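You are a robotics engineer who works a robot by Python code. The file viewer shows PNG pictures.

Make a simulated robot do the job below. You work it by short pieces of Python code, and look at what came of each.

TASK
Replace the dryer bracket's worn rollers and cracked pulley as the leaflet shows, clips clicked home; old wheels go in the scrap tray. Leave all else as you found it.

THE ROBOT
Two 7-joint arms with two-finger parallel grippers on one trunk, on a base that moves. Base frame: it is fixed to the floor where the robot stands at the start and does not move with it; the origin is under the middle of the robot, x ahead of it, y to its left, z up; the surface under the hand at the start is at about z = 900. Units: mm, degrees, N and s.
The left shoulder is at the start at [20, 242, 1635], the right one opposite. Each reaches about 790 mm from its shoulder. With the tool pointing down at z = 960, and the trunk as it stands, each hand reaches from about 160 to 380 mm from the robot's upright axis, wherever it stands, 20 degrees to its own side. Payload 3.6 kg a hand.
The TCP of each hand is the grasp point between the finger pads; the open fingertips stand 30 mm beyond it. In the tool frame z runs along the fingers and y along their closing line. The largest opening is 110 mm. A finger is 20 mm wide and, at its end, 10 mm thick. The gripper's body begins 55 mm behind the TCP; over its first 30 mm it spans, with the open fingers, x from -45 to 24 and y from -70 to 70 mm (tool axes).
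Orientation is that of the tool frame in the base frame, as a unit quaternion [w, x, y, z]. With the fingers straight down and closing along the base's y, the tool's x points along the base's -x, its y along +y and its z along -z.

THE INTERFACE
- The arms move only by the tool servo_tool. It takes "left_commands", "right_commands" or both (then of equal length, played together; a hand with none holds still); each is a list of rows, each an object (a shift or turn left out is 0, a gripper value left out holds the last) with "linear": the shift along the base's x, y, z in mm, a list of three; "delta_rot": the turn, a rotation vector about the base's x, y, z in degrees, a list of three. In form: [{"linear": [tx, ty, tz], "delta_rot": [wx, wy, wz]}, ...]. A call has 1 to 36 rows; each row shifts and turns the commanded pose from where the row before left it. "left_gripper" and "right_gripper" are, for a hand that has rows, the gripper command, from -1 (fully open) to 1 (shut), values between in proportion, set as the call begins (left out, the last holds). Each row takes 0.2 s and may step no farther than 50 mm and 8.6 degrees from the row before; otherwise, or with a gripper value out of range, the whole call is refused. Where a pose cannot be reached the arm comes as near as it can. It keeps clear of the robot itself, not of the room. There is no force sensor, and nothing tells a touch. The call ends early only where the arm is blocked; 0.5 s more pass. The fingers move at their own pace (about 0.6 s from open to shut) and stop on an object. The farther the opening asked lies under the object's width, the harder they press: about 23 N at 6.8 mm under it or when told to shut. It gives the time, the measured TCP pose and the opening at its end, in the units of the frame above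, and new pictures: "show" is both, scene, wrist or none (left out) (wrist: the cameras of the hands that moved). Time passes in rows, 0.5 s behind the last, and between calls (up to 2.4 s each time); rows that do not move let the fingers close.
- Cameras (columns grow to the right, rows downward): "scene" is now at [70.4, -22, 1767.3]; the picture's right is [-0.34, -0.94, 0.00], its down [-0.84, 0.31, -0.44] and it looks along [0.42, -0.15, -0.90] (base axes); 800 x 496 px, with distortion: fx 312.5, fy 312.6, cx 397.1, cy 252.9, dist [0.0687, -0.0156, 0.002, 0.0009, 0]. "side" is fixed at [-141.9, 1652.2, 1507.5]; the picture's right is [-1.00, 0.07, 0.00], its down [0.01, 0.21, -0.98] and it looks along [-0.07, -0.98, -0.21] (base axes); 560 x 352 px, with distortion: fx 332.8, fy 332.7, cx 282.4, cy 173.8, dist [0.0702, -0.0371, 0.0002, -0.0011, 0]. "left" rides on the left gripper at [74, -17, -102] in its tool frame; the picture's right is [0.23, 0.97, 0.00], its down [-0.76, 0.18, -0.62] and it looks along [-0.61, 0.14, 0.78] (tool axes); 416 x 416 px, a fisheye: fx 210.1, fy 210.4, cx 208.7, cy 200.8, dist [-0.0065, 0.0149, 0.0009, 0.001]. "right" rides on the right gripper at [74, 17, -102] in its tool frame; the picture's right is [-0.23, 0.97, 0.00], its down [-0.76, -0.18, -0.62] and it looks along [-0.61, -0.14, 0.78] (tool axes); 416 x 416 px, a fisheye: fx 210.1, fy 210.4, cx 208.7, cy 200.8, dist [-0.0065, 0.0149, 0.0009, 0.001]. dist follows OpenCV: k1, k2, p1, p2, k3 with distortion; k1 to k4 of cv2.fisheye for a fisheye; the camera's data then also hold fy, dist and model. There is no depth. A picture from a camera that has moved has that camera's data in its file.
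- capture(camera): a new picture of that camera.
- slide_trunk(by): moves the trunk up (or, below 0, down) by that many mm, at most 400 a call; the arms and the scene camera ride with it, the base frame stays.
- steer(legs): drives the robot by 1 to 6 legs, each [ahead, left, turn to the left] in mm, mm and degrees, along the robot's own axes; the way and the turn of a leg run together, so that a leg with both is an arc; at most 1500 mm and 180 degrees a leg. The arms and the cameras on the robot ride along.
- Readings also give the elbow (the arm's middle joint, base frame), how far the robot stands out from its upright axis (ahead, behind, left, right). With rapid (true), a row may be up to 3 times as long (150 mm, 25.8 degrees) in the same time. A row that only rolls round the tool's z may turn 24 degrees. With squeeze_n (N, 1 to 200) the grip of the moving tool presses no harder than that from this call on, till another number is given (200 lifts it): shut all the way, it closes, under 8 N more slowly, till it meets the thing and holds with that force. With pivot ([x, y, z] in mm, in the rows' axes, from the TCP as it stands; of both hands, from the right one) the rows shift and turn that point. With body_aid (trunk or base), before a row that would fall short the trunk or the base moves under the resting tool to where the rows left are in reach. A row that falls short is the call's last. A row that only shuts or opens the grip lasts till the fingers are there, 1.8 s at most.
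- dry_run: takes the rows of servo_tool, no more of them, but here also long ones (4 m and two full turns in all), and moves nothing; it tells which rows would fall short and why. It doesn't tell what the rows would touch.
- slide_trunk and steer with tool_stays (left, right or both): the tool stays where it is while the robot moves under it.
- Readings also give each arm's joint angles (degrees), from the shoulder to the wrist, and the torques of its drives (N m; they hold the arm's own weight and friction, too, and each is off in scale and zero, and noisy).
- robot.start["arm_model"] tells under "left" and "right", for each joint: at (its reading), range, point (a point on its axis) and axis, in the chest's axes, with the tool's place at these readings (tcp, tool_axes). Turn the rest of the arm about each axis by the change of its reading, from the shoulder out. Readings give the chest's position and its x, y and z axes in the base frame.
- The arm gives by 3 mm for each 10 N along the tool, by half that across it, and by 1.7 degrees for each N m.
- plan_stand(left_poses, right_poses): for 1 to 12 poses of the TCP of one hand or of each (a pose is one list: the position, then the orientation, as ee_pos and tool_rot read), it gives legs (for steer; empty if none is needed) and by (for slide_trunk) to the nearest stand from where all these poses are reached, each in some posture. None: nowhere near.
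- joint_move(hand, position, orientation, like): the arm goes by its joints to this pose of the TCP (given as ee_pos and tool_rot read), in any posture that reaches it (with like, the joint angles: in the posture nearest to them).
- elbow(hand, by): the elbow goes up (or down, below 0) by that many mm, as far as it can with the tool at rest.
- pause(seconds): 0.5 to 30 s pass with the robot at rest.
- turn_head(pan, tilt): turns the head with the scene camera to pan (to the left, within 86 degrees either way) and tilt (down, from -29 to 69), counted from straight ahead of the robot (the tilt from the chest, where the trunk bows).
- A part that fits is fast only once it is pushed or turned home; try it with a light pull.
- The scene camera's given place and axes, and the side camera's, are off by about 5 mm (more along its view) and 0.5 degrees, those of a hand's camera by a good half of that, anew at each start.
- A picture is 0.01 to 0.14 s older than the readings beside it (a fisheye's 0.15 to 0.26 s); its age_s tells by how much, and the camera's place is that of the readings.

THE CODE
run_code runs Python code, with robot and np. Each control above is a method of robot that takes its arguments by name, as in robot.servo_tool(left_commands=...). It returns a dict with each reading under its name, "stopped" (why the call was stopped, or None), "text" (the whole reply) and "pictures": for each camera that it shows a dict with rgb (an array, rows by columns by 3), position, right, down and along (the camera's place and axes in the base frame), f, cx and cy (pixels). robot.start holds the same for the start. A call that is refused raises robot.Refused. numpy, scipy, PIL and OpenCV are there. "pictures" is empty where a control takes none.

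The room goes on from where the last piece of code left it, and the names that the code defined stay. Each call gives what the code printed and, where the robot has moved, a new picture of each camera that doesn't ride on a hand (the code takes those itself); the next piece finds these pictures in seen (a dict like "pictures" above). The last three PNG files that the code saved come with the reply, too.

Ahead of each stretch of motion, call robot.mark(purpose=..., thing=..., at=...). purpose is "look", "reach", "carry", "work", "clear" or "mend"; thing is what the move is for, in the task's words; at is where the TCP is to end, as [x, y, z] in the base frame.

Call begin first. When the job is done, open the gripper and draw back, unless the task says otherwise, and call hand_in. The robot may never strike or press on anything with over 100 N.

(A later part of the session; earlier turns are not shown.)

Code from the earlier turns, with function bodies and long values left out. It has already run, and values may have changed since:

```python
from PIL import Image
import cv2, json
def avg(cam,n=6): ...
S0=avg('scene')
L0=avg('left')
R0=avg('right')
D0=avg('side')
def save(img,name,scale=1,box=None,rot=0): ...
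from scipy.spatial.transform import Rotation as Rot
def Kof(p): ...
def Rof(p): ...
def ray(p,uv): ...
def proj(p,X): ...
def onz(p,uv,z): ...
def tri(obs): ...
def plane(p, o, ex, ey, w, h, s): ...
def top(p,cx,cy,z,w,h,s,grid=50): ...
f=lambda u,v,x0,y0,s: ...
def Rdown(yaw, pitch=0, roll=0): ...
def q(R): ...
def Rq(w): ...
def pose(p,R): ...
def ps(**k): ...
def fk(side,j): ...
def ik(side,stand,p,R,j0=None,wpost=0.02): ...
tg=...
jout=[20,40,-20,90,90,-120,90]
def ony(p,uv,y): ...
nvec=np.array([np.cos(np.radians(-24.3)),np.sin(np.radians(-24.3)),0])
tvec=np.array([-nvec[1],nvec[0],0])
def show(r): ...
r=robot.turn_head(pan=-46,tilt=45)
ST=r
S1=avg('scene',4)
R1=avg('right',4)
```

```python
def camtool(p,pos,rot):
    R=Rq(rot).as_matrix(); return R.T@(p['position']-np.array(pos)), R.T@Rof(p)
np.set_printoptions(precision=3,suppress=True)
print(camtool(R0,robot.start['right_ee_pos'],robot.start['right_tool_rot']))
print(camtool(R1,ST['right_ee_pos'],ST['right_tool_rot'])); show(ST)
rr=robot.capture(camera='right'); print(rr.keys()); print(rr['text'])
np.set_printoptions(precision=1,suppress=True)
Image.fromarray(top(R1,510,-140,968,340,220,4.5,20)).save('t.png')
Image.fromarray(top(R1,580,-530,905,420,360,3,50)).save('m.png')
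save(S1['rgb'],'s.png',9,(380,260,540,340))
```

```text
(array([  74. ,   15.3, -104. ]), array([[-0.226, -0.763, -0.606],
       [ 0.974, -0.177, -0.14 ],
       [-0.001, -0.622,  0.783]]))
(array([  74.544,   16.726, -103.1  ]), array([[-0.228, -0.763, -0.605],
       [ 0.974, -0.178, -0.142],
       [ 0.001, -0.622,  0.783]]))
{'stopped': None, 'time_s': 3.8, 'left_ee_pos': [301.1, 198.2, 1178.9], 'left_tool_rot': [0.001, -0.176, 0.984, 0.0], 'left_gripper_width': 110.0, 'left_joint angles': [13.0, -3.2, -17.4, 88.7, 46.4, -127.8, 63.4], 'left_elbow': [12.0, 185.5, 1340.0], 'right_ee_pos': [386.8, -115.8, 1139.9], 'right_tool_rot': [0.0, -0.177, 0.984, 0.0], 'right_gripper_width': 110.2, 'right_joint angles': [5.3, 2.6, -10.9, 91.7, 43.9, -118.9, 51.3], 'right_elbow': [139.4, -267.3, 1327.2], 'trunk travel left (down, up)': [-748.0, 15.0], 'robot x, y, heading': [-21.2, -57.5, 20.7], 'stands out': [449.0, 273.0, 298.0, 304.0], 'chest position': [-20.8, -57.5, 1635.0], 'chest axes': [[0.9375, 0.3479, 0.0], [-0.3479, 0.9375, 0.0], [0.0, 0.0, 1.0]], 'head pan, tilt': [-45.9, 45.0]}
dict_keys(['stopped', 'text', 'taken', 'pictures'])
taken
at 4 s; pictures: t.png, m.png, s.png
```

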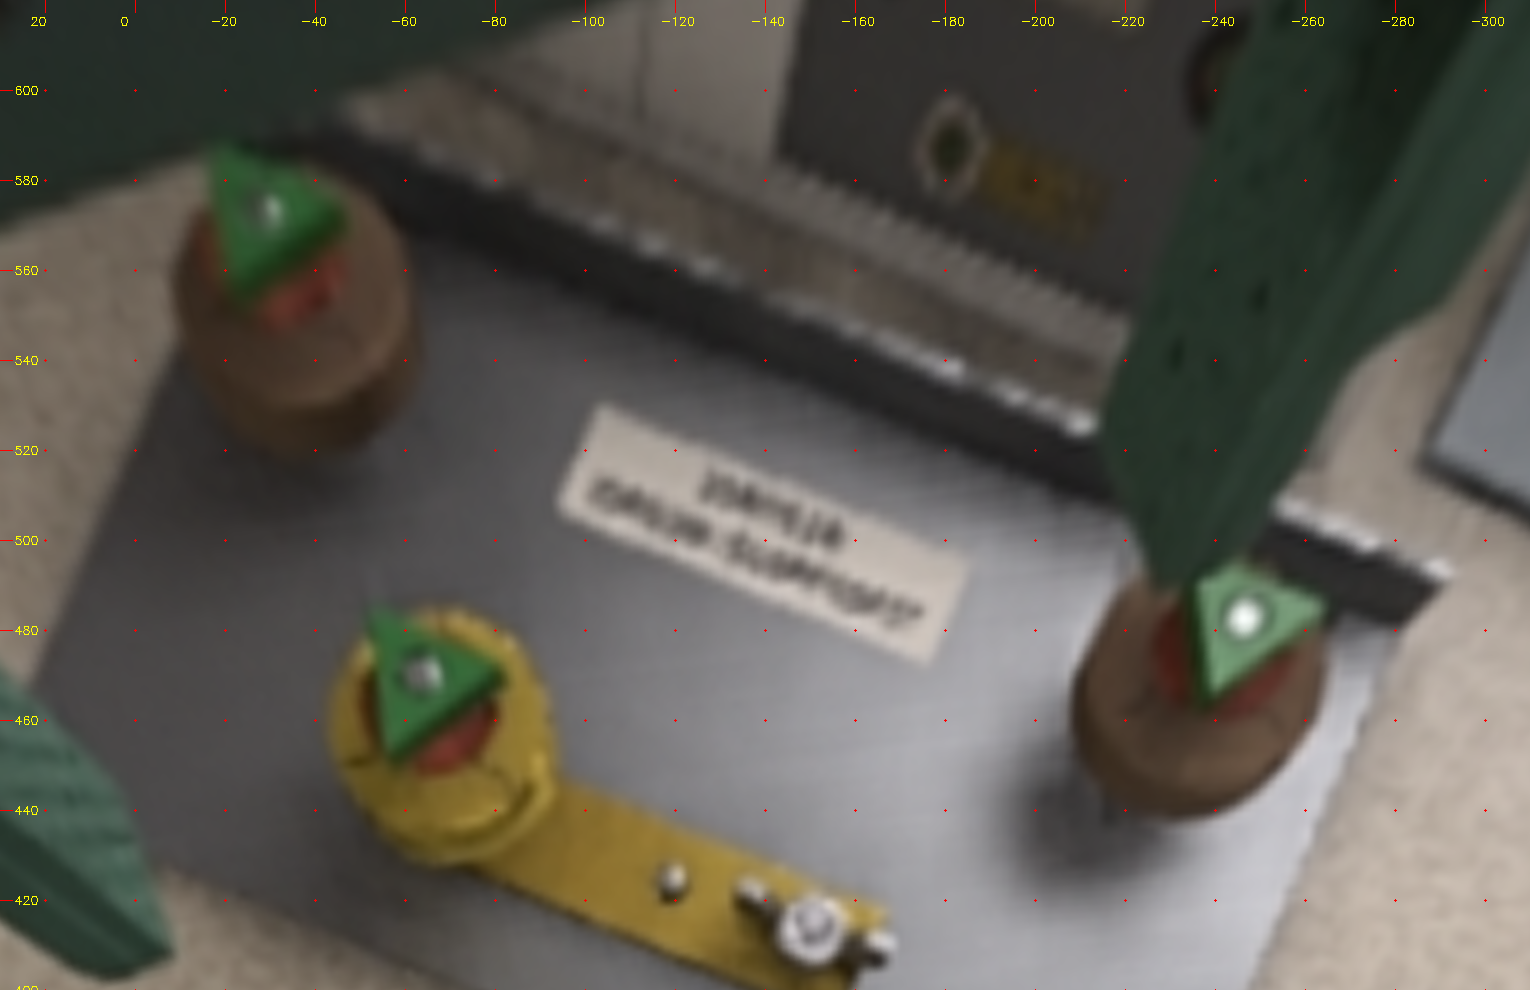

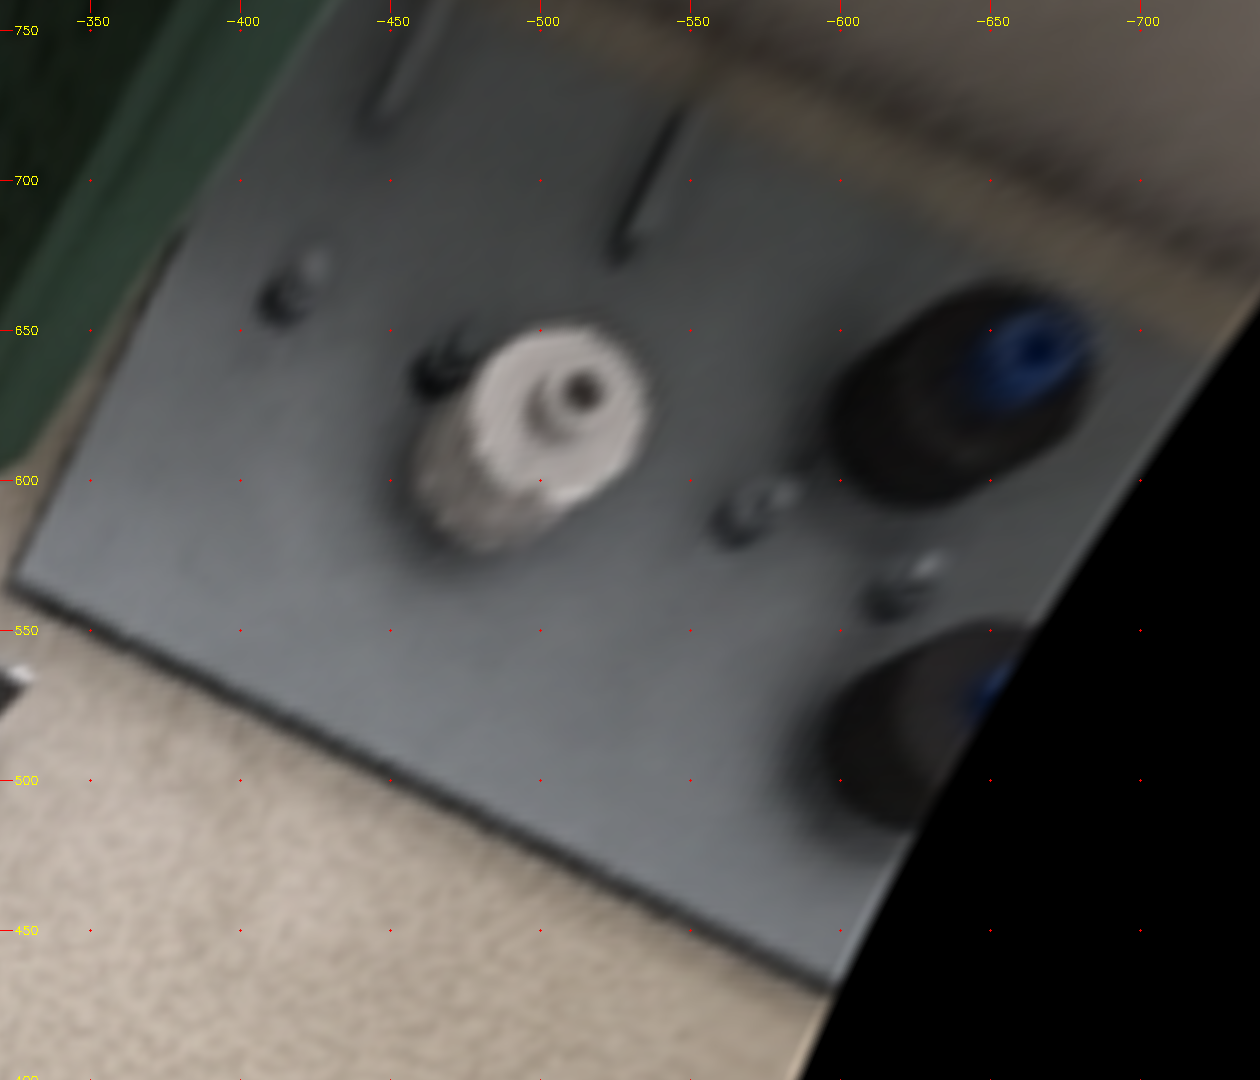

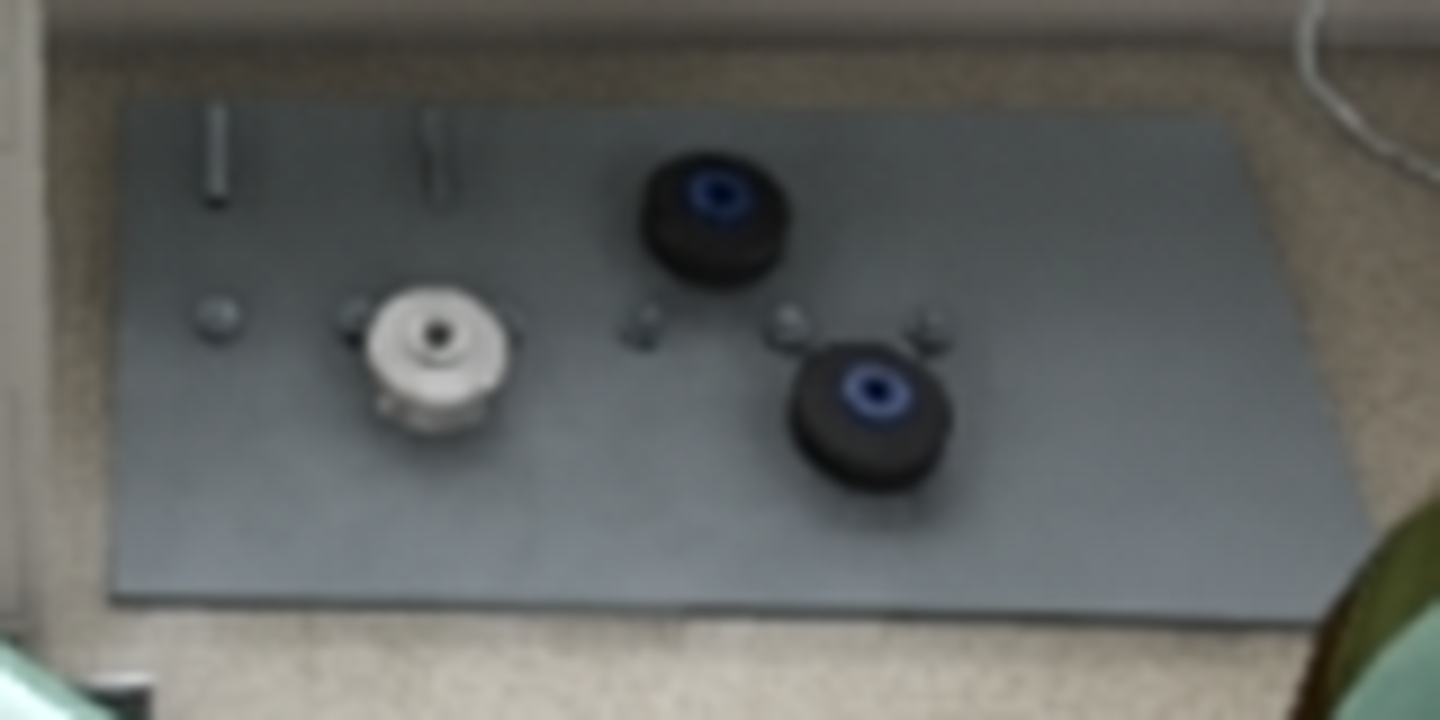

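```python
from scipy.spatial.transform import Slerp
LOG=[]; SN={}
CT=np.array([74.3,16.3,-103.3])
class Cmd: pass
C=Cmd(); C.p=np.array([386.1,-116.4,1139.7]); C.R=Rq(ST['right_tool_rot'])
def gcmd(w): return float(np.clip(1-2*w/110.,-1,1))
def curve(P,blend):
    P=[np.array(p,float) for p in P]; out=[P[0]]
    for i in range(1,len(P)-1):
        a,b,c=P[i-1],P[i],P[i+1]; l1=np.linalg.norm(b-a); l2=np.linalg.norm(c-b)
        bl=blend[i-1] if hasattr(blend,'__len__') else blend
        r1=min(bl,l1*(1 if i==1 else .5)); r2=min(bl,l2*(1 if i==len(P)-2 else .5))
        s=b+(a-b)/max(l1,1e-9)*r1; e=b+(c-b)/max(l2,1e-9)*r2
        for t in np.linspace(0,1,15): out.append((1-t)**2*s+2*t*(1-t)*b+t*t*e)
    out.append(P[-1]); return np.array(out)
def mkrows(pts,R=None,v=36,blend=25,rs=(0,1),n=None,p0=None,R0_=None):
    p0=C.p if p0 is None else p0; Ra=C.R if R0_ is None else R0_
    Q=curve([p0]+list(pts),blend); s=np.r_[0,np.cumsum(np.linalg.norm(np.diff(Q,axis=0),axis=1))]; L=s[-1]
    R=Ra if R is None else R; rv=(R*Ra.inv()).as_rotvec(); ang=np.degrees(np.linalg.norm(rv))
    if n is None: n=max(1,int(np.ceil(max(L/v*1.25,ang/7.5*1.25/(rs[1]-rs[0])))))
    t=np.linspace(0,1,n+1); a=0.2
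    u=np.where(t<a,t*t/(2*a),np.where(t>1-a,1-a-(1-t)**2/(2*a),t-a/2))/(1-a)
    X=np.stack([np.interp(u*L,s,Q[:,k]) for k in range(3)],1) if L>1e-6 else np.tile(p0,(n+1,1))
    w=np.clip((u-rs[0])/(rs[1]-rs[0]),0,1)
    rows=[{'linear':[float(x) for x in X[i+1]-X[i]],'delta_rot':[float(x) for x in np.degrees(rv)*(w[i+1]-w[i])]} for i in range(n)]
    return rows,X[-1],R
def rep(r):
    global ST; ST=r
    R=Rq(r['right_tool_rot']); e=np.degrees((R*C.R.inv()).as_rotvec())
    print('t',r['time_s'],'stop',r['stopped'],'pos',r['right_ee_pos'],'cmd',C.p,'roterr',e,'w',r['right_gripper_width'],'chest',r['chest position'])
    print('   j',r['right_joint angles'],'elb',r['right_elbow'],'tq',r['right_joint torques'])
    LOG.append((C.p.copy(),C.R,r))
def go(pts,R=None,w=None,dry=False,extra=0,**k):
    sq={'squeeze_n':k.pop('sq')} if 'sq' in k else {}
    rows,pe,Re=mkrows(pts,R,**k); rows+= [{'linear':[0,0,0]}]*extra
    if dry:
        print(len(rows),robot.dry_run(right_commands=rows)['text']); return
    g={} if w is None else {'right_gripper':gcmd(w)}
    r=robot.servo_tool(right_commands=rows,**g,**sq); C.p=pe; C.R=Re; rep(r); return r
def grip(w,**k):
    r=robot.servo_tool(right_commands=[{'linear':[0,0,0]}],right_gripper=gcmd(w),**k); rep(r); return r
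def snap(name,n=5):
    p=avg('right',n); p['tcp']=np.array(ST['right_ee_pos']); p['rot']=Rq(ST['right_tool_rot']); p['cmd']=C.p.copy(); p['cmdR']=C.R; p['w']=ST['right_gripper_width']; p['st']=ST
    SN[name]=p; R=p['rot'].as_matrix()
    print('   snap',name,'cam in tool',R.T@(p['position']-p['tcp']),'tcp by cam',p['position']-R@CT); return p
rows,_,_=mkrows([[482,-248,1045]],Rdown(7))
d=robot.dry_run(right_commands=rows)['text']; print(d)
if 'short' not in d:
    robot.mark(purpose='reach',thing='clip of the right roller',at=[482,-248,1045])
    go([[482,-248,1045]],Rdown(7),w=52); snap('a0')
    r=robot.slide_trunk(by=-330,tool_stays='right'); rep(r); print(r['text'])
    p=snap('a1'); save(p['rgb'],'r.png',3)
```

```text
every row is in reach
t 5.7 stop None pos [481.6, -248.1, 1045.3] cmd [ 482. -248. 1045.] roterr [-0.3 -0.   0.1] w 51.8 chest [-21.0, -57.6, 1635.0]
   j [19.1, 15.4, -6.4, 51.2, 41.4, -83.3, 32.5] elb [227.2, -308.8, 1360.5] tq [12.24, 4.58, 1.19, 5.76, -0.18, -0.13, 0.05]
   snap a0 cam in tool [  74.7   16.1 -102.1] tcp by cam [ 481.2 -248.4 1044.1]
t 9.2 stop None pos [482.1, -247.6, 1045.7] cmd [ 482. -248. 1045.] roterr [ 0.  -0.1 -0.1] w 51.8 chest [-17.3, -56.0, 1441.4]
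   j [15.9, 10.7, 9.8, 95.5, 67.6, -147.0, 63.5] elb [207.9, -298.7, 1152.5] tq [11.7, 4.52, 0.71, 6.05, -0.15, 0.02, -0.04]
time_s: 9.2
left_ee_pos: [300.7, 198.2, 985.5]
left_tool_rot: [0.001, -0.176, 0.984, 0.0]
left_gripper_width: 110.0
left_joint angles: [12.8, -3.3, -17.4, 89.8, 46.3, -128.1, 63.6]
left_joint torques: [10.59, -2.92, 0.21, 4.22, 0.03, 0.07, -0.14]
left_elbow: [14.5, 185.6, 1140.5]
right_ee_pos: [482.1, -247.6, 1045.7]
right_tool_rot: [0.001, -0.06, 0.998, 0.0]
right_gripper_width: 51.8
right_joint angles: [15.9, 10.7, 9.8, 95.5, 67.6, -147.0, 63.5]
right_joint torques: [11.7, 4.52, 0.71, 6.05, -0.15, 0.02, -0.04]
right_elbow: [207.9, -298.7, 1152.5]
right hand out of reach, approached as far as the arm can: row 1
trunk travel left (down, up): [-554.0, 209.0]
robot x, y, heading: [-21.2, -57.5, 20.7]
stands out: [465.0, 273.0, 298.0, 414.0]
chest position: [-17.3, -56.0, 1441.4]
chest axes: [[0.9374, 0.3478, -0.0142], [-0.3479, 0.9375, 0.0001], [0.0133, 0.0048, 0.9999]]
head pan, tilt: [-45.9, 44.9]
   snap a1 cam in tool [  75.2   17.9 -101.5] tcp by cam [ 481.  -246.2 1043.9]
at 9 s; pictures: scene, side, r.png
```

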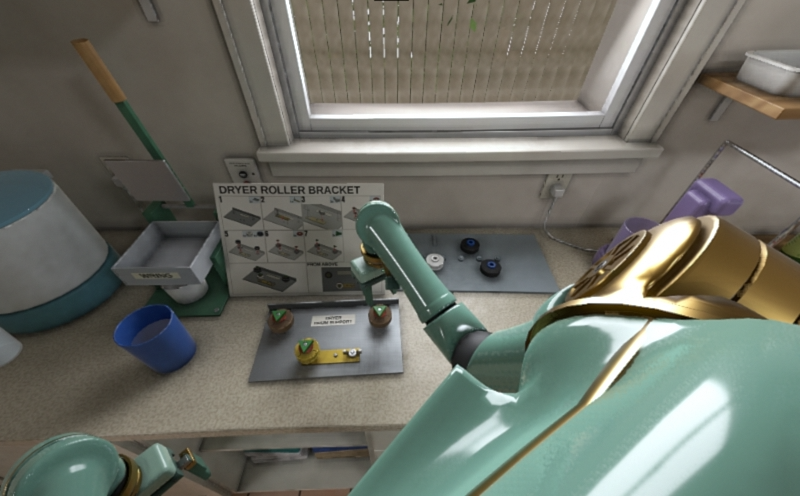

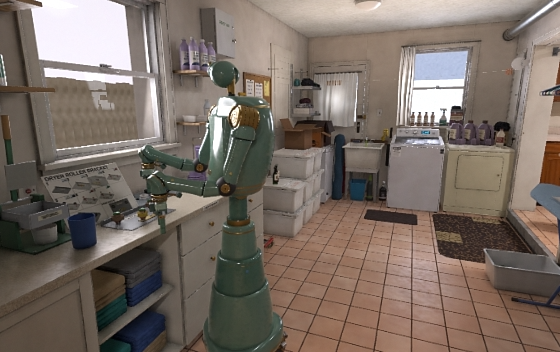

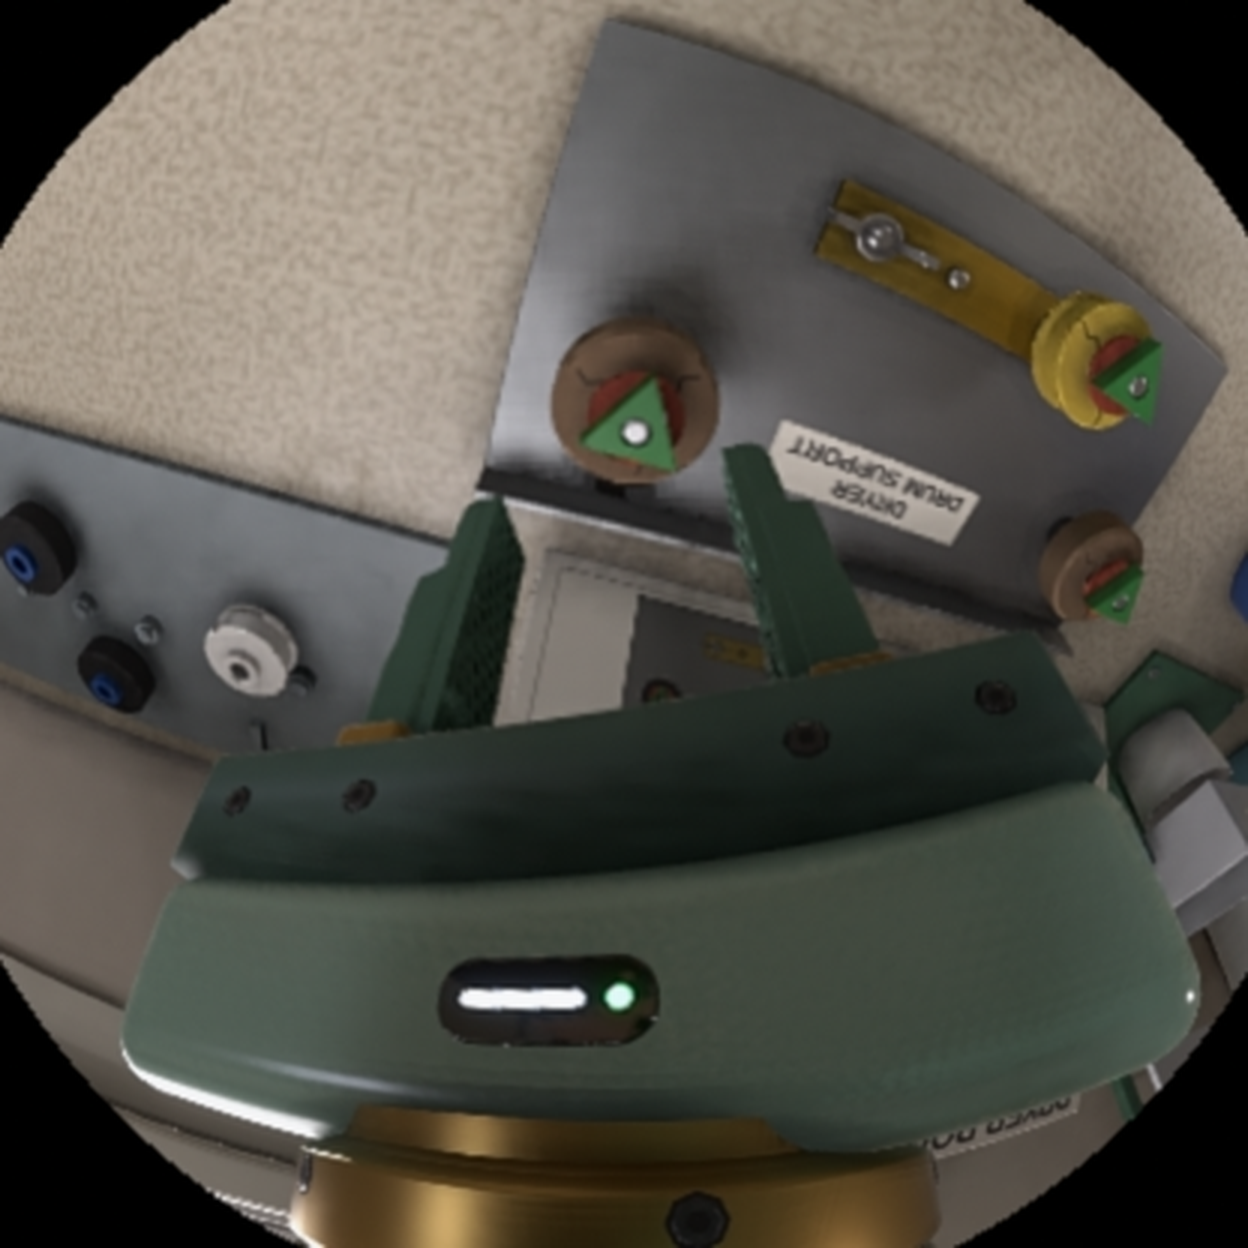

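```python
S2=avg('scene',10)
im=S2['rgb'].astype(float); im=np.clip(im*1.5,0,255).astype(np.uint8)
save(im,'s.png',9,(208,178,390,300))
p=SN['a1']
save(p['rgb'],'r.png',10,(170,90,270,180))
save(p['rgb'],'r2.png',10,(330,85,410,220))
```

```text
at 9 s; pictures: s.png, r.png, r2.png
```

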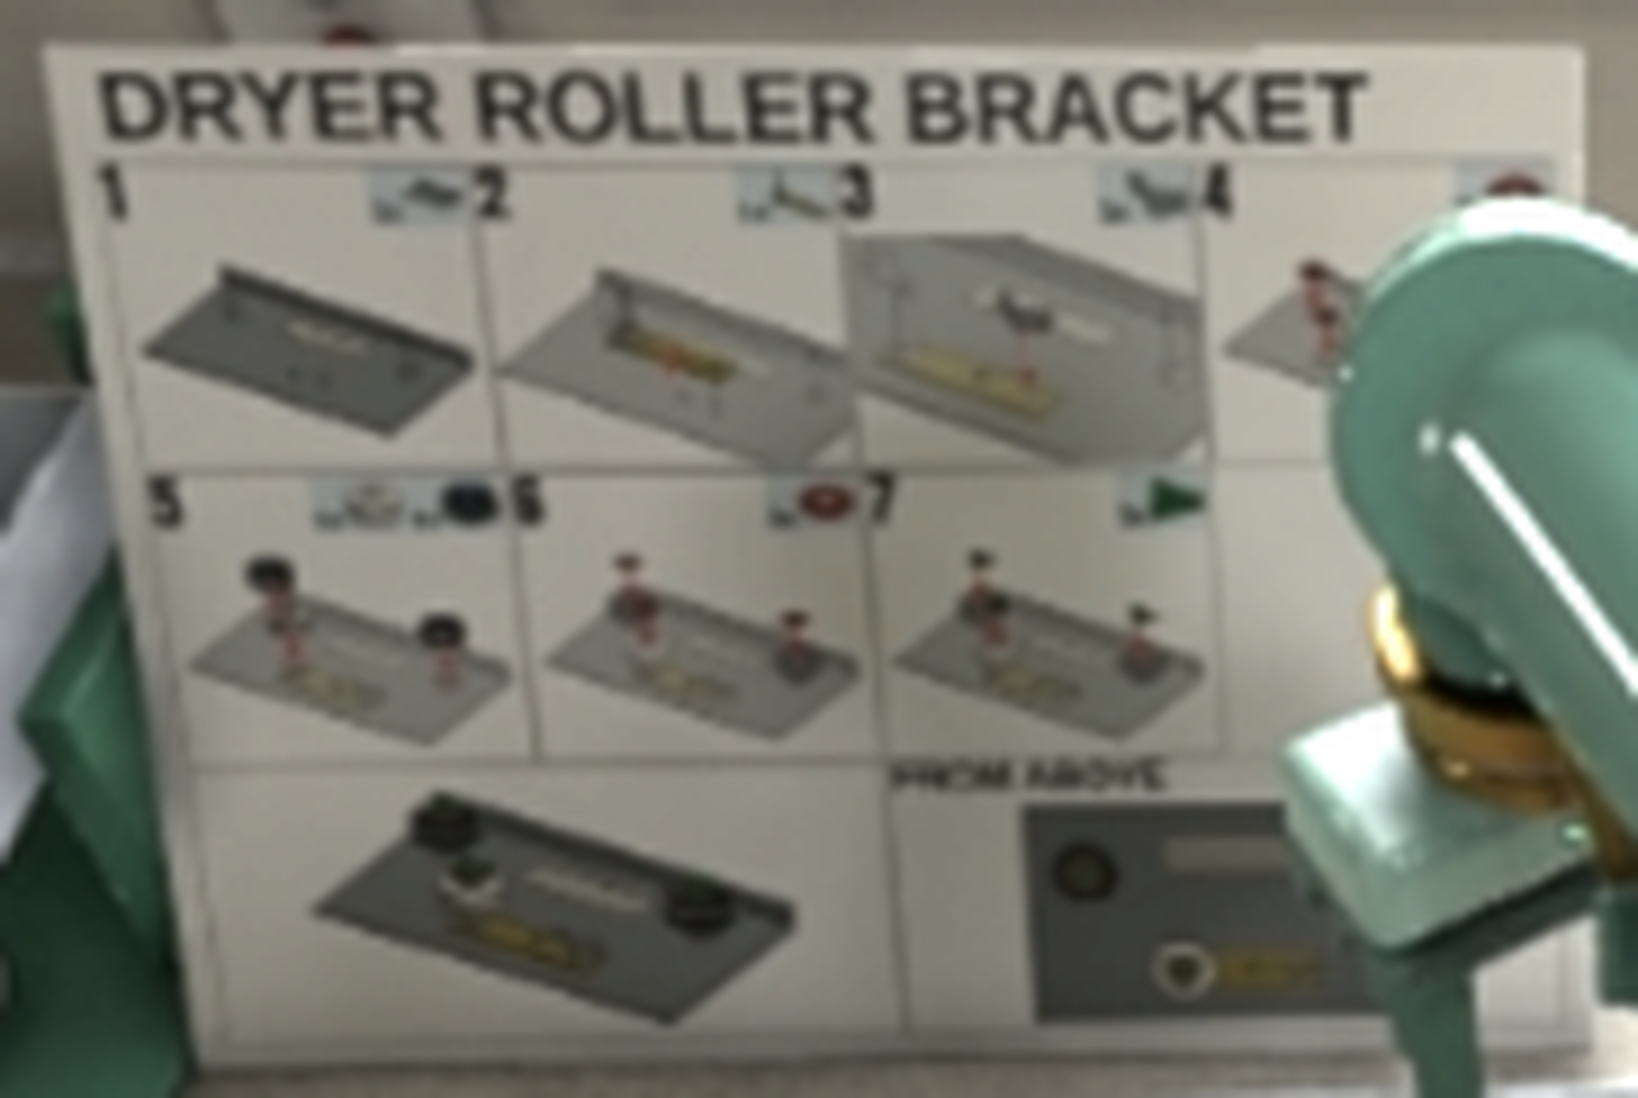

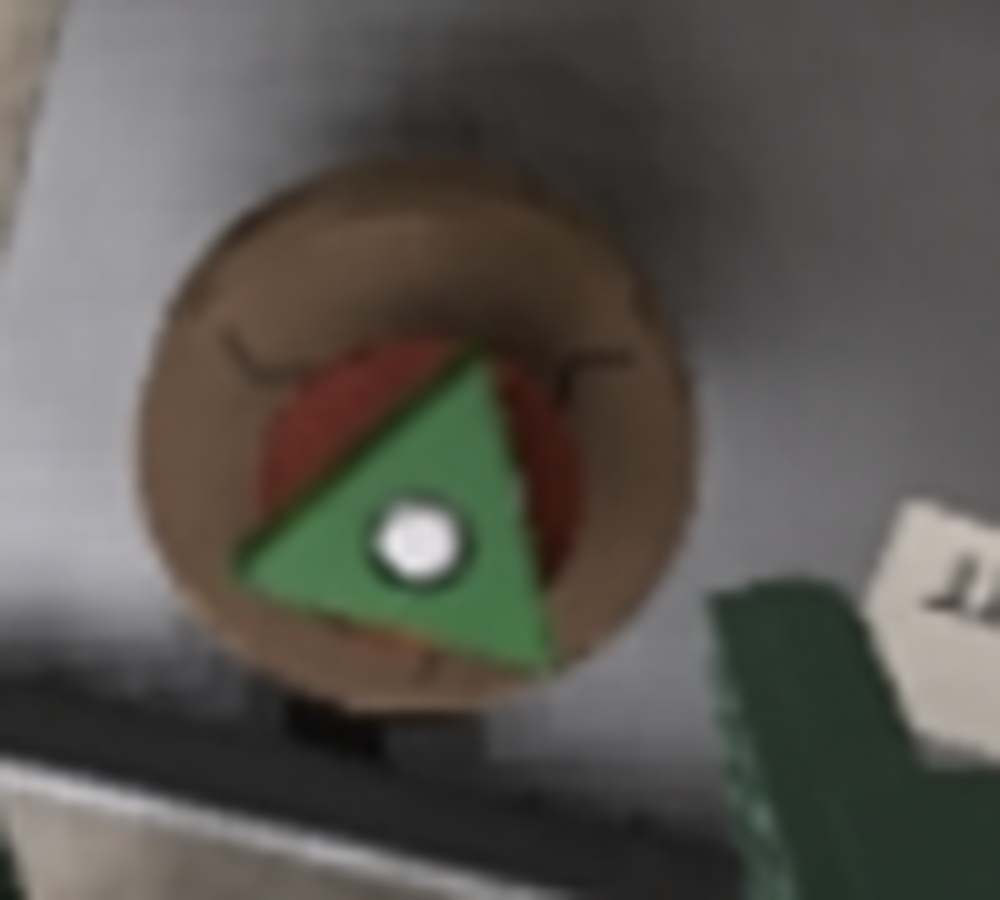

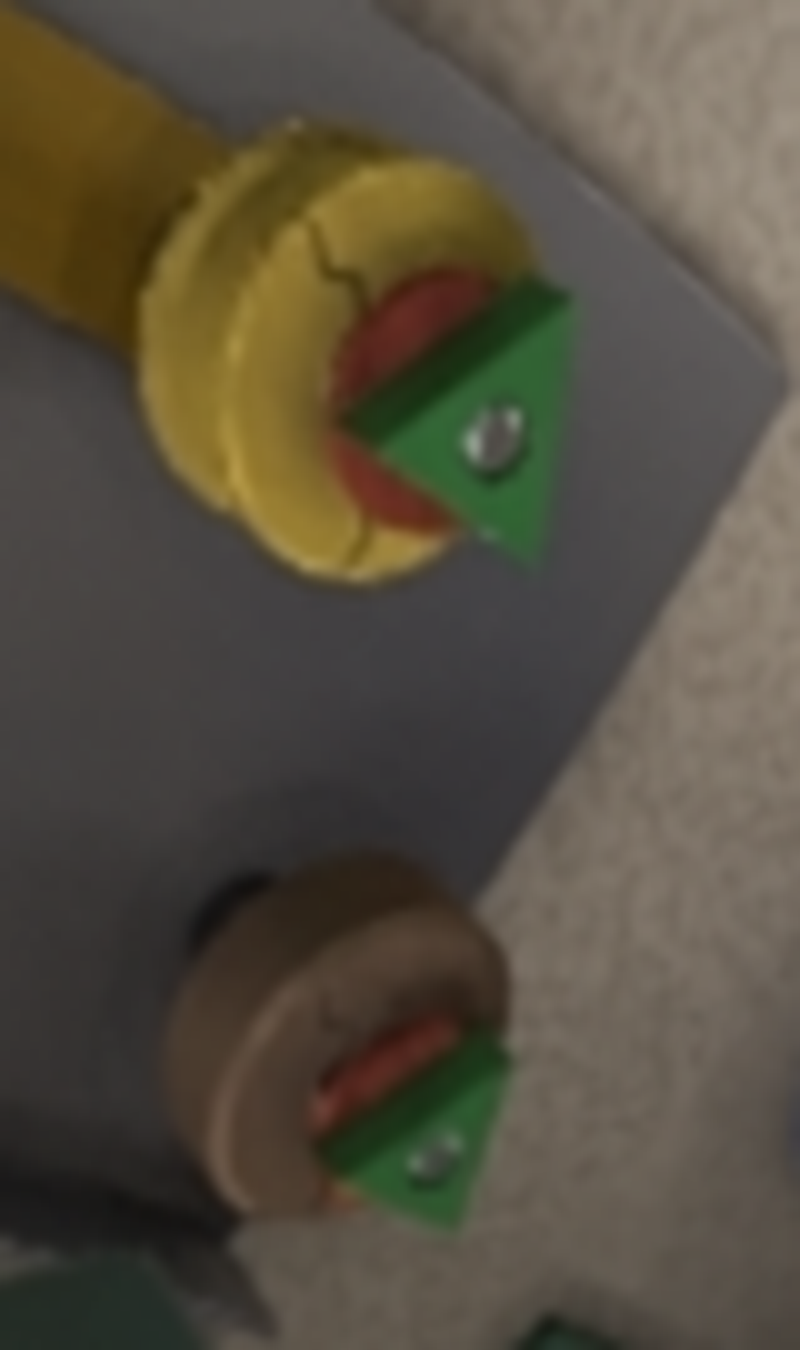

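```python
def crops(items,name,half=14,s=14,cols=4):
    tiles=[]
    for p,X in items:
        uv=proj(p,X)[0] if len(X)==3 else np.array(X,float); u0,v0=int(round(uv[0]))-half,int(round(uv[1]))-half
        t=np.array(Image.fromarray(p['rgb']).crop((u0,v0,u0+2*half,v0+2*half)).resize((2*half*s,2*half*s),Image.BICUBIC))
        c=((uv-[u0,v0]+.5)*s).astype(int); cv2.drawMarker(t,(int(c[0]),int(c[1])),(255,0,255),cv2.MARKER_CROSS,10,1)
        cv2.putText(t,'%d,%d'%(u0,v0),(3,14),0,0.5,(255,255,0),1); tiles.append(t)
    while len(tiles)%cols: tiles.append(np.zeros_like(tiles[0]))
    Image.fromarray(np.vstack([np.hstack(tiles[i:i+cols]) for i in range(0,len(tiles),cols)])).save(name)
p=SN['a1']
a=tri([(R0,f(279,621,150,90,6)),(L0,f(136,525,0,50,6)),(R1,proj(R1,[482.6,-246.5,968])[0]),(p,f(418,543,170,90,10))]);print(a)
b=tri([(L0,f(557,535,0,50,6)),(R1,proj(R1,[470,-63.8,968])[0]),(p,f(494,438,330,85,10))]);print(b)
c=tri([(R1,proj(R1,[573.3,-28.8,968])[0]),(p,f(433,1160,330,85,10)),(S0,f(788,598,180,110,5))]);print(c)
crops([(pp,X) for X in (a[0],b[0],c[0]) for pp in (R1,SN['a0'],SN['a1'],S2)],'c.png',half=16,s=12)
```

```text
(array([ 485.8, -247. ,  961.6]), [array([0.7, 0.3]), array([-0.5, -1. ]), array([ 1.2, -0.3]), array([-1.7,  2.2])])
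(array([469.7, -61.4, 967.5]), [array([-0.7, -1. ]), array([ 1.5, -0.1]), array([-1. ,  1.9])])
(array([581.5, -21. , 959. ]), [array([2.4, 0. ]), array([-1.2,  1.4]), array([1.1, 0.2])])
at 9 s; pictures: c.png
```

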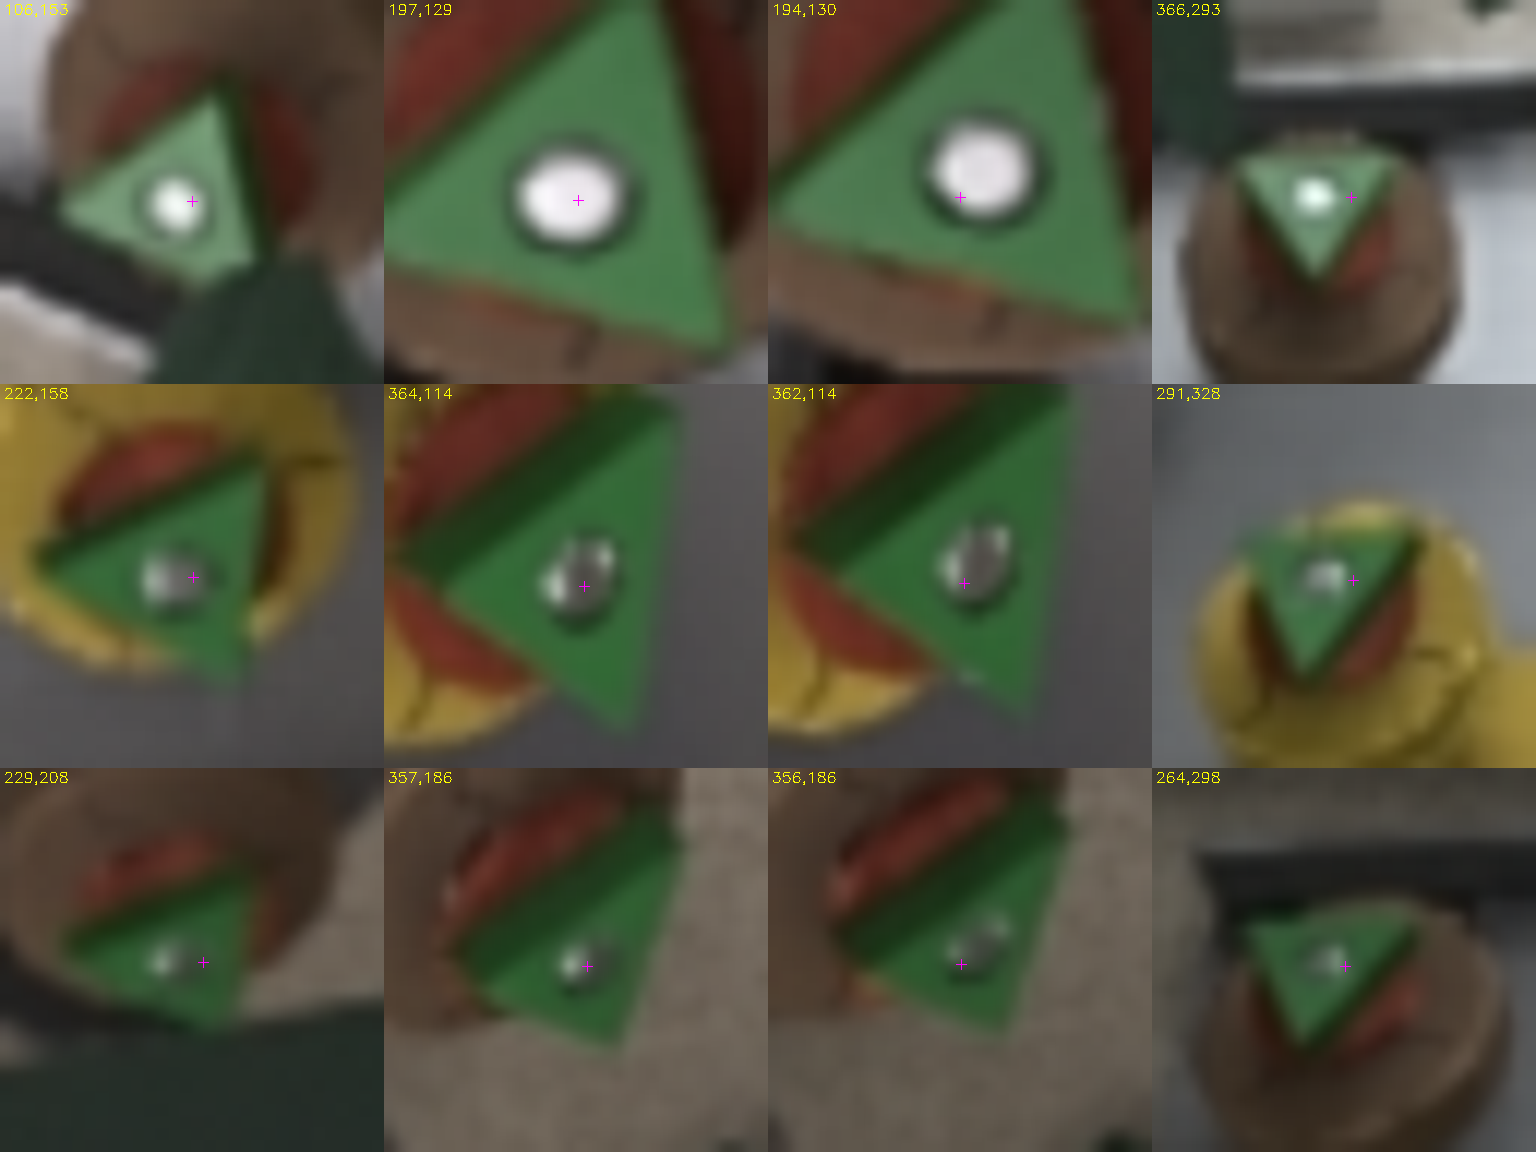

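```python
RCT=Rot.from_matrix(np.array([[-0.227,-0.763,-0.605],[0.974,-0.1775,-0.141],[0,-0.622,0.783]])).as_matrix()
def toolcam(p,ct=None,rct=None):
    d=dict(p); d['position']=CT if ct is None else ct; R=RCT if rct is None else rct
    d['right'],d['down'],d['along']=R.T; return d
def overlay(p,polys,box,s,name=None,gain=1.0):
    im=np.clip(p['rgb']*gain,0,255).astype(np.uint8)
    t=np.array(Image.fromarray(im).crop(box).resize((int((box[2]-box[0])*s),int((box[3]-box[1])*s)),Image.BICUBIC))
    for P,col in polys:
        uv=(proj(p,P)-box[:2]+.5)*s-.5
        if len(uv)==1: cv2.drawMarker(t,tuple(int(round(x)) for x in uv[0]),col,cv2.MARKER_CROSS,9,1)
        else: cv2.polylines(t,[np.round(uv*8).astype(np.int32)],False,col,1,cv2.LINE_AA,3)
    if name: Image.fromarray(t).save(name)
    return t
def fing(w):
    out=[]
    for sg in (1,-1):
        y=sg*w/2
        out.append(([[10,y,-20],[10,y,30],[-10,y,30],[-10,y,-20]],(255,255,0)))
        out.append(([[10,y,30],[10,y+sg*10,30],[10,y+sg*10,10]],(255,0,255)))
    return out
t=[overlay(toolcam(R1),fing(110.1),(105,160,165,220),12,gain=1.5),overlay(toolcam(R0),fing(110.1),(105,160,165,220),12,gain=1.5),overlay(toolcam(R0),fing(110.1),(265,130,325,190),12,gain=1.5),overlay(toolcam(SN['a1']),fing(51.9),(135,150,195,210),12,gain=1.5),overlay(toolcam(SN['a1']),fing(51.9),(225,135,285,195),12,gain=1.5)]
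Image.fromarray(np.vstack([np.hstack(t[1:3]),np.hstack(t[3:5])])).save('c.png')
```

```text
at 9 s; pictures: c.png
```

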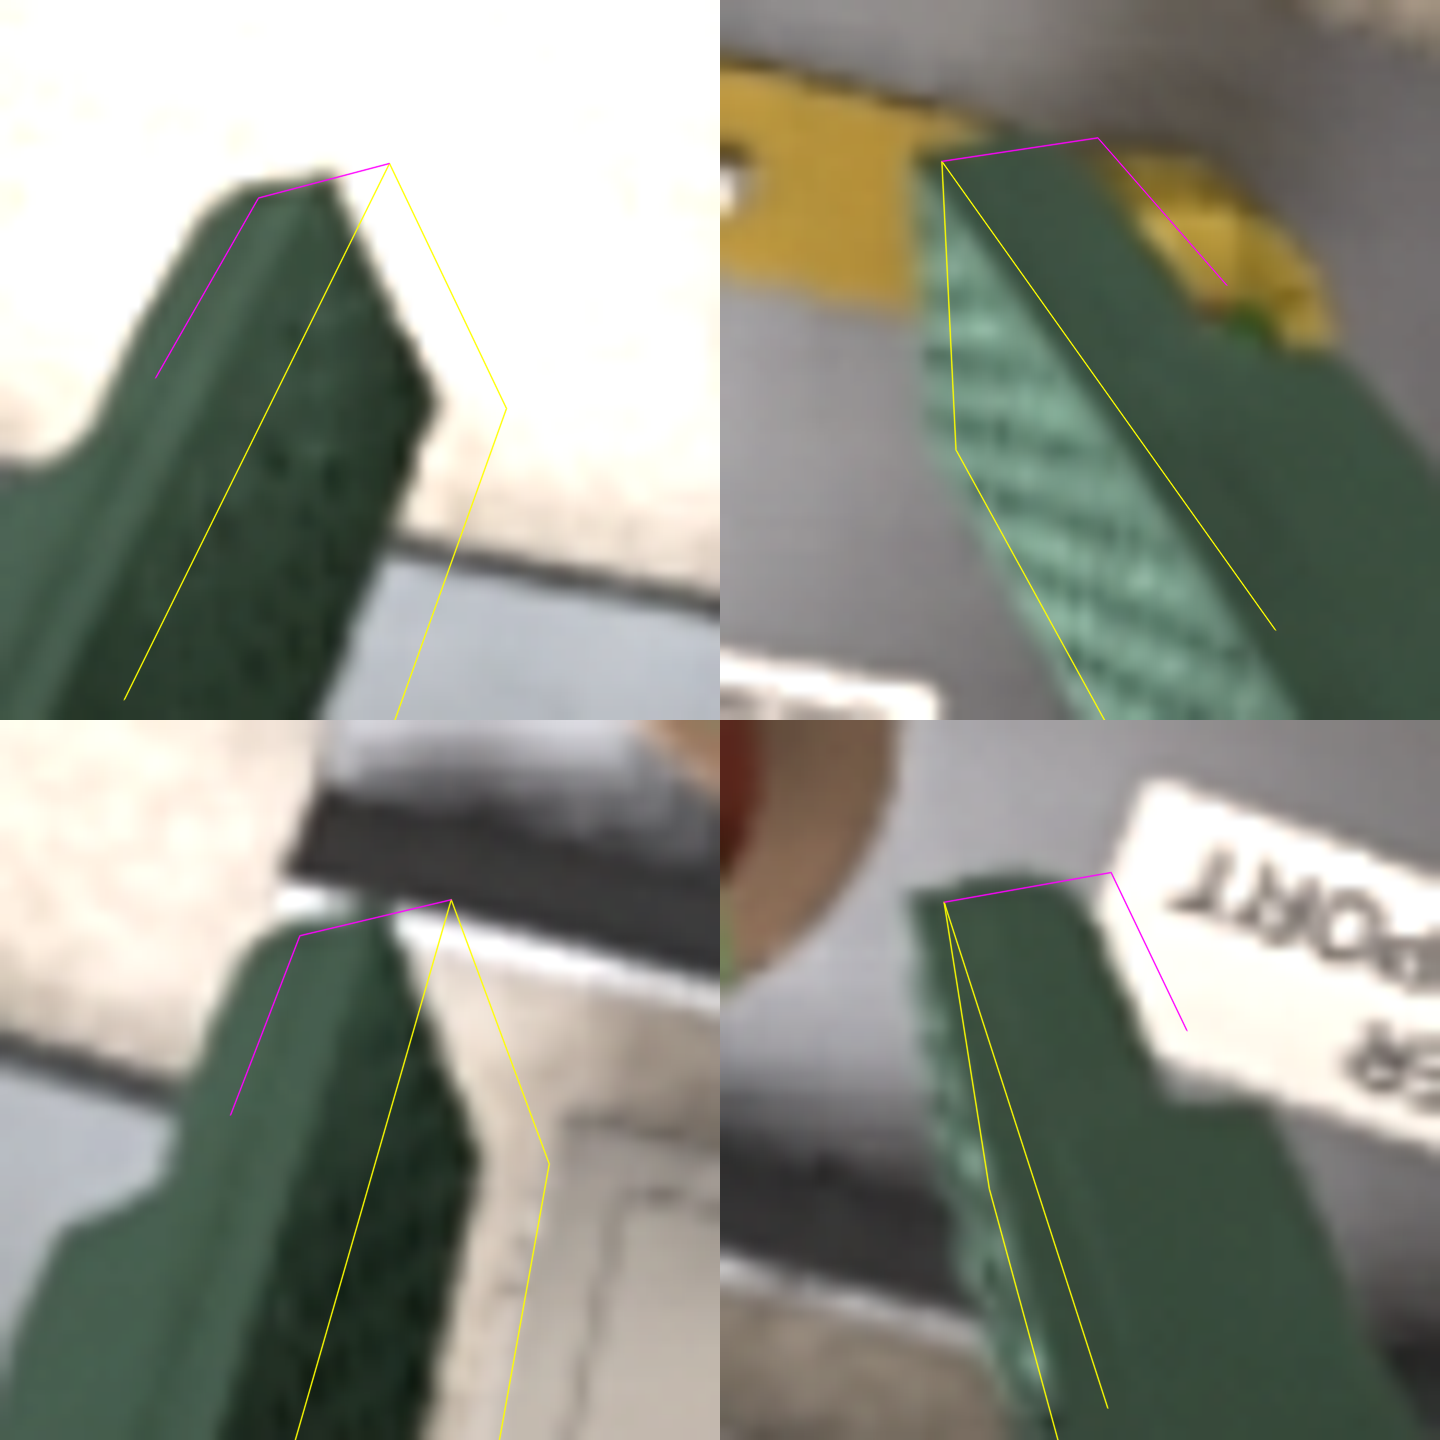

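```python
for nm,p,st in [('R0',R0,robot.start),('R1',R1,None)]:
    p['tcp']=np.array([361.6,-195.9,1140.0]) if st else np.array([386.8,-115.8,1139.9])
    p['rot']=Rq([0,0,1,0]) if st else Rq([0,-0.177,0.984,0]); p['cmd']=np.array([361.7,-196.5,1140.6]) if st else np.array([385.6,-116.6,1139.7]); p['cmdR']=p['rot']; SN[nm]=p
for p in SN.values(): p['pos0']=p['position'].copy(); p['R0']=Rof(p).copy()
HE={'t':CT+np.array([0,3,0.]),'R':RCT.copy()}
def prior(p,wc=0.34):
    Rc=Rot.from_matrix(p['R0']@RCT.T); Rm=Rot.concatenate([Rc,p['rot'],p['cmdR']]).mean()
    return (1-wc)/2*(p['tcp']+p['pos0']-Rm.apply(CT))+wc*p['cmd'],Rm
def setcam(p):
    R=p['TR'].as_matrix(); p['position']=p['T']+R@HE['t']; p['right'],p['down'],p['along']=(R@HE['R']).T
for p in SN.values(): p['T'],p['TR']=prior(p); setcam(p)
FO=[(110.1,-1,1,f(333,172,105,160,12)),(110.1,-1,-1,f(440,403,105,160,12)),(110.1,1,1,f(192,155,265,130,12)),(110.1,1,-1,f(205,445,265,130,12)),
    (51.9,-1,1,f(388,185,135,150,12)),(51.9,-1,-1,f(482,445,135,150,12)),(51.9,1,1,f(188,172,225,135,12))]
def gray(p):
    if 'g' not in p: p['g']=cv2.cvtColor(p['rgb'],cv2.COLOR_RGB2GRAY).astype(np.float32)
    return p['g']
def patch(p,X,h,s=1.):
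    u=np.arange(-h,h+1)*s; U,V=np.meshgrid(u,u); P=np.stack([X[0]+V,X[1]+U,np.full(U.shape,X[2])],-1)
    qq=proj(p,P.reshape(-1,3)).reshape(U.shape+(2,)).astype(np.float32)
    if np.hypot(qq[...,0]-208,qq[...,1]-204).max()>222 or qq.min()<1 or qq.max()>414: return None
    t=cv2.remap(gray(p),qq[...,0],qq[...,1],cv2.INTER_CUBIC)
    return cv2.GaussianBlur(t,(0,0),0.8)-cv2.GaussianBlur(t,(0,0),5)
def match(pa,pb,X,h=14,sr=8,thr=0.6):
    a=patch(pa,X,h); b=patch(pb,X,h+sr)
    if a is None or b is None: return None
    m=cv2.matchTemplate(b,a,cv2.TM_CCOEFF_NORMED); i,j=np.unravel_index(m.argmax(),m.shape)
    if m[i,j]<thr or min(i,j)==0 or max(i,j)==2*sr: return None
    di=.5*(m[i-1,j]-m[i+1,j])/(m[i-1,j]-2*m[i,j]+m[i+1,j]); dj=.5*(m[i,j-1]-m[i,j+1])/(m[i,j-1]-2*m[i,j]+m[i,j+1])
    return np.array([i+di-sr,j+dj-sr,0]),m[i,j]
def iscounter(p,X):
    uv=proj(p,X)[0]
    if np.hypot(*(uv-[208,204]))>205 or uv.min()<12 or uv.max()>403: return False
    c=proj(p,[X+[a,b,0] for a in(-16,0,16) for b in(-16,0,16)]).round().astype(int).clip(0,415)
    v=cv2.blur(p['rgb'],(3,3))[c[:,1],c[:,0]].astype(float); s=v.sum(1)
    return bool(((v[:,0]/s>0.345)&(v[:,0]/s<0.39)&(v[:,2]/s>0.26)&(v[:,2]/s<0.32)&(s>280)).all())
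ZC=900.; ZP=903.
def pairs(a,b):
    out=[]
    for n_ in np.arange(335,640,24):
        for t_ in np.arange(-700,420,24):
            X=nvec*n_+tvec*t_; X[2]=ZC
            if iscounter(SN[a],X) and iscounter(SN[b],X):
                m=match(SN[a],SN[b],X)
                if m: out.append((proj(SN[a],X)[0],proj(SN[b],X+m[0])[0],m[0],m[1]))
    return out
PR={}
for a,b in [('R0','R1'),('R0','a0'),('R1','a0'),('R0','a1'),('R1','a1'),('a0','a1')]:
    PR[a,b]=pairs(a,b); print(a,b,len(PR[a,b]),np.median([m[2] for m in PR[a,b]],0) if PR[a,b] else None)
```

```text
R0 R1 95 [ 1.  -1.4  0. ]
R0 a0 44 [ 2.2 -0.2  0. ]
R1 a0 47 [0.9 1.5 0. ]
R0 a1 42 [0.9 0.7 0. ]
R1 a1 47 [-0.3  2.3  0. ]
a0 a1 52 [-1.2  0.9  0. ]
at 9 s; pictures: none, as the robot has not moved
```

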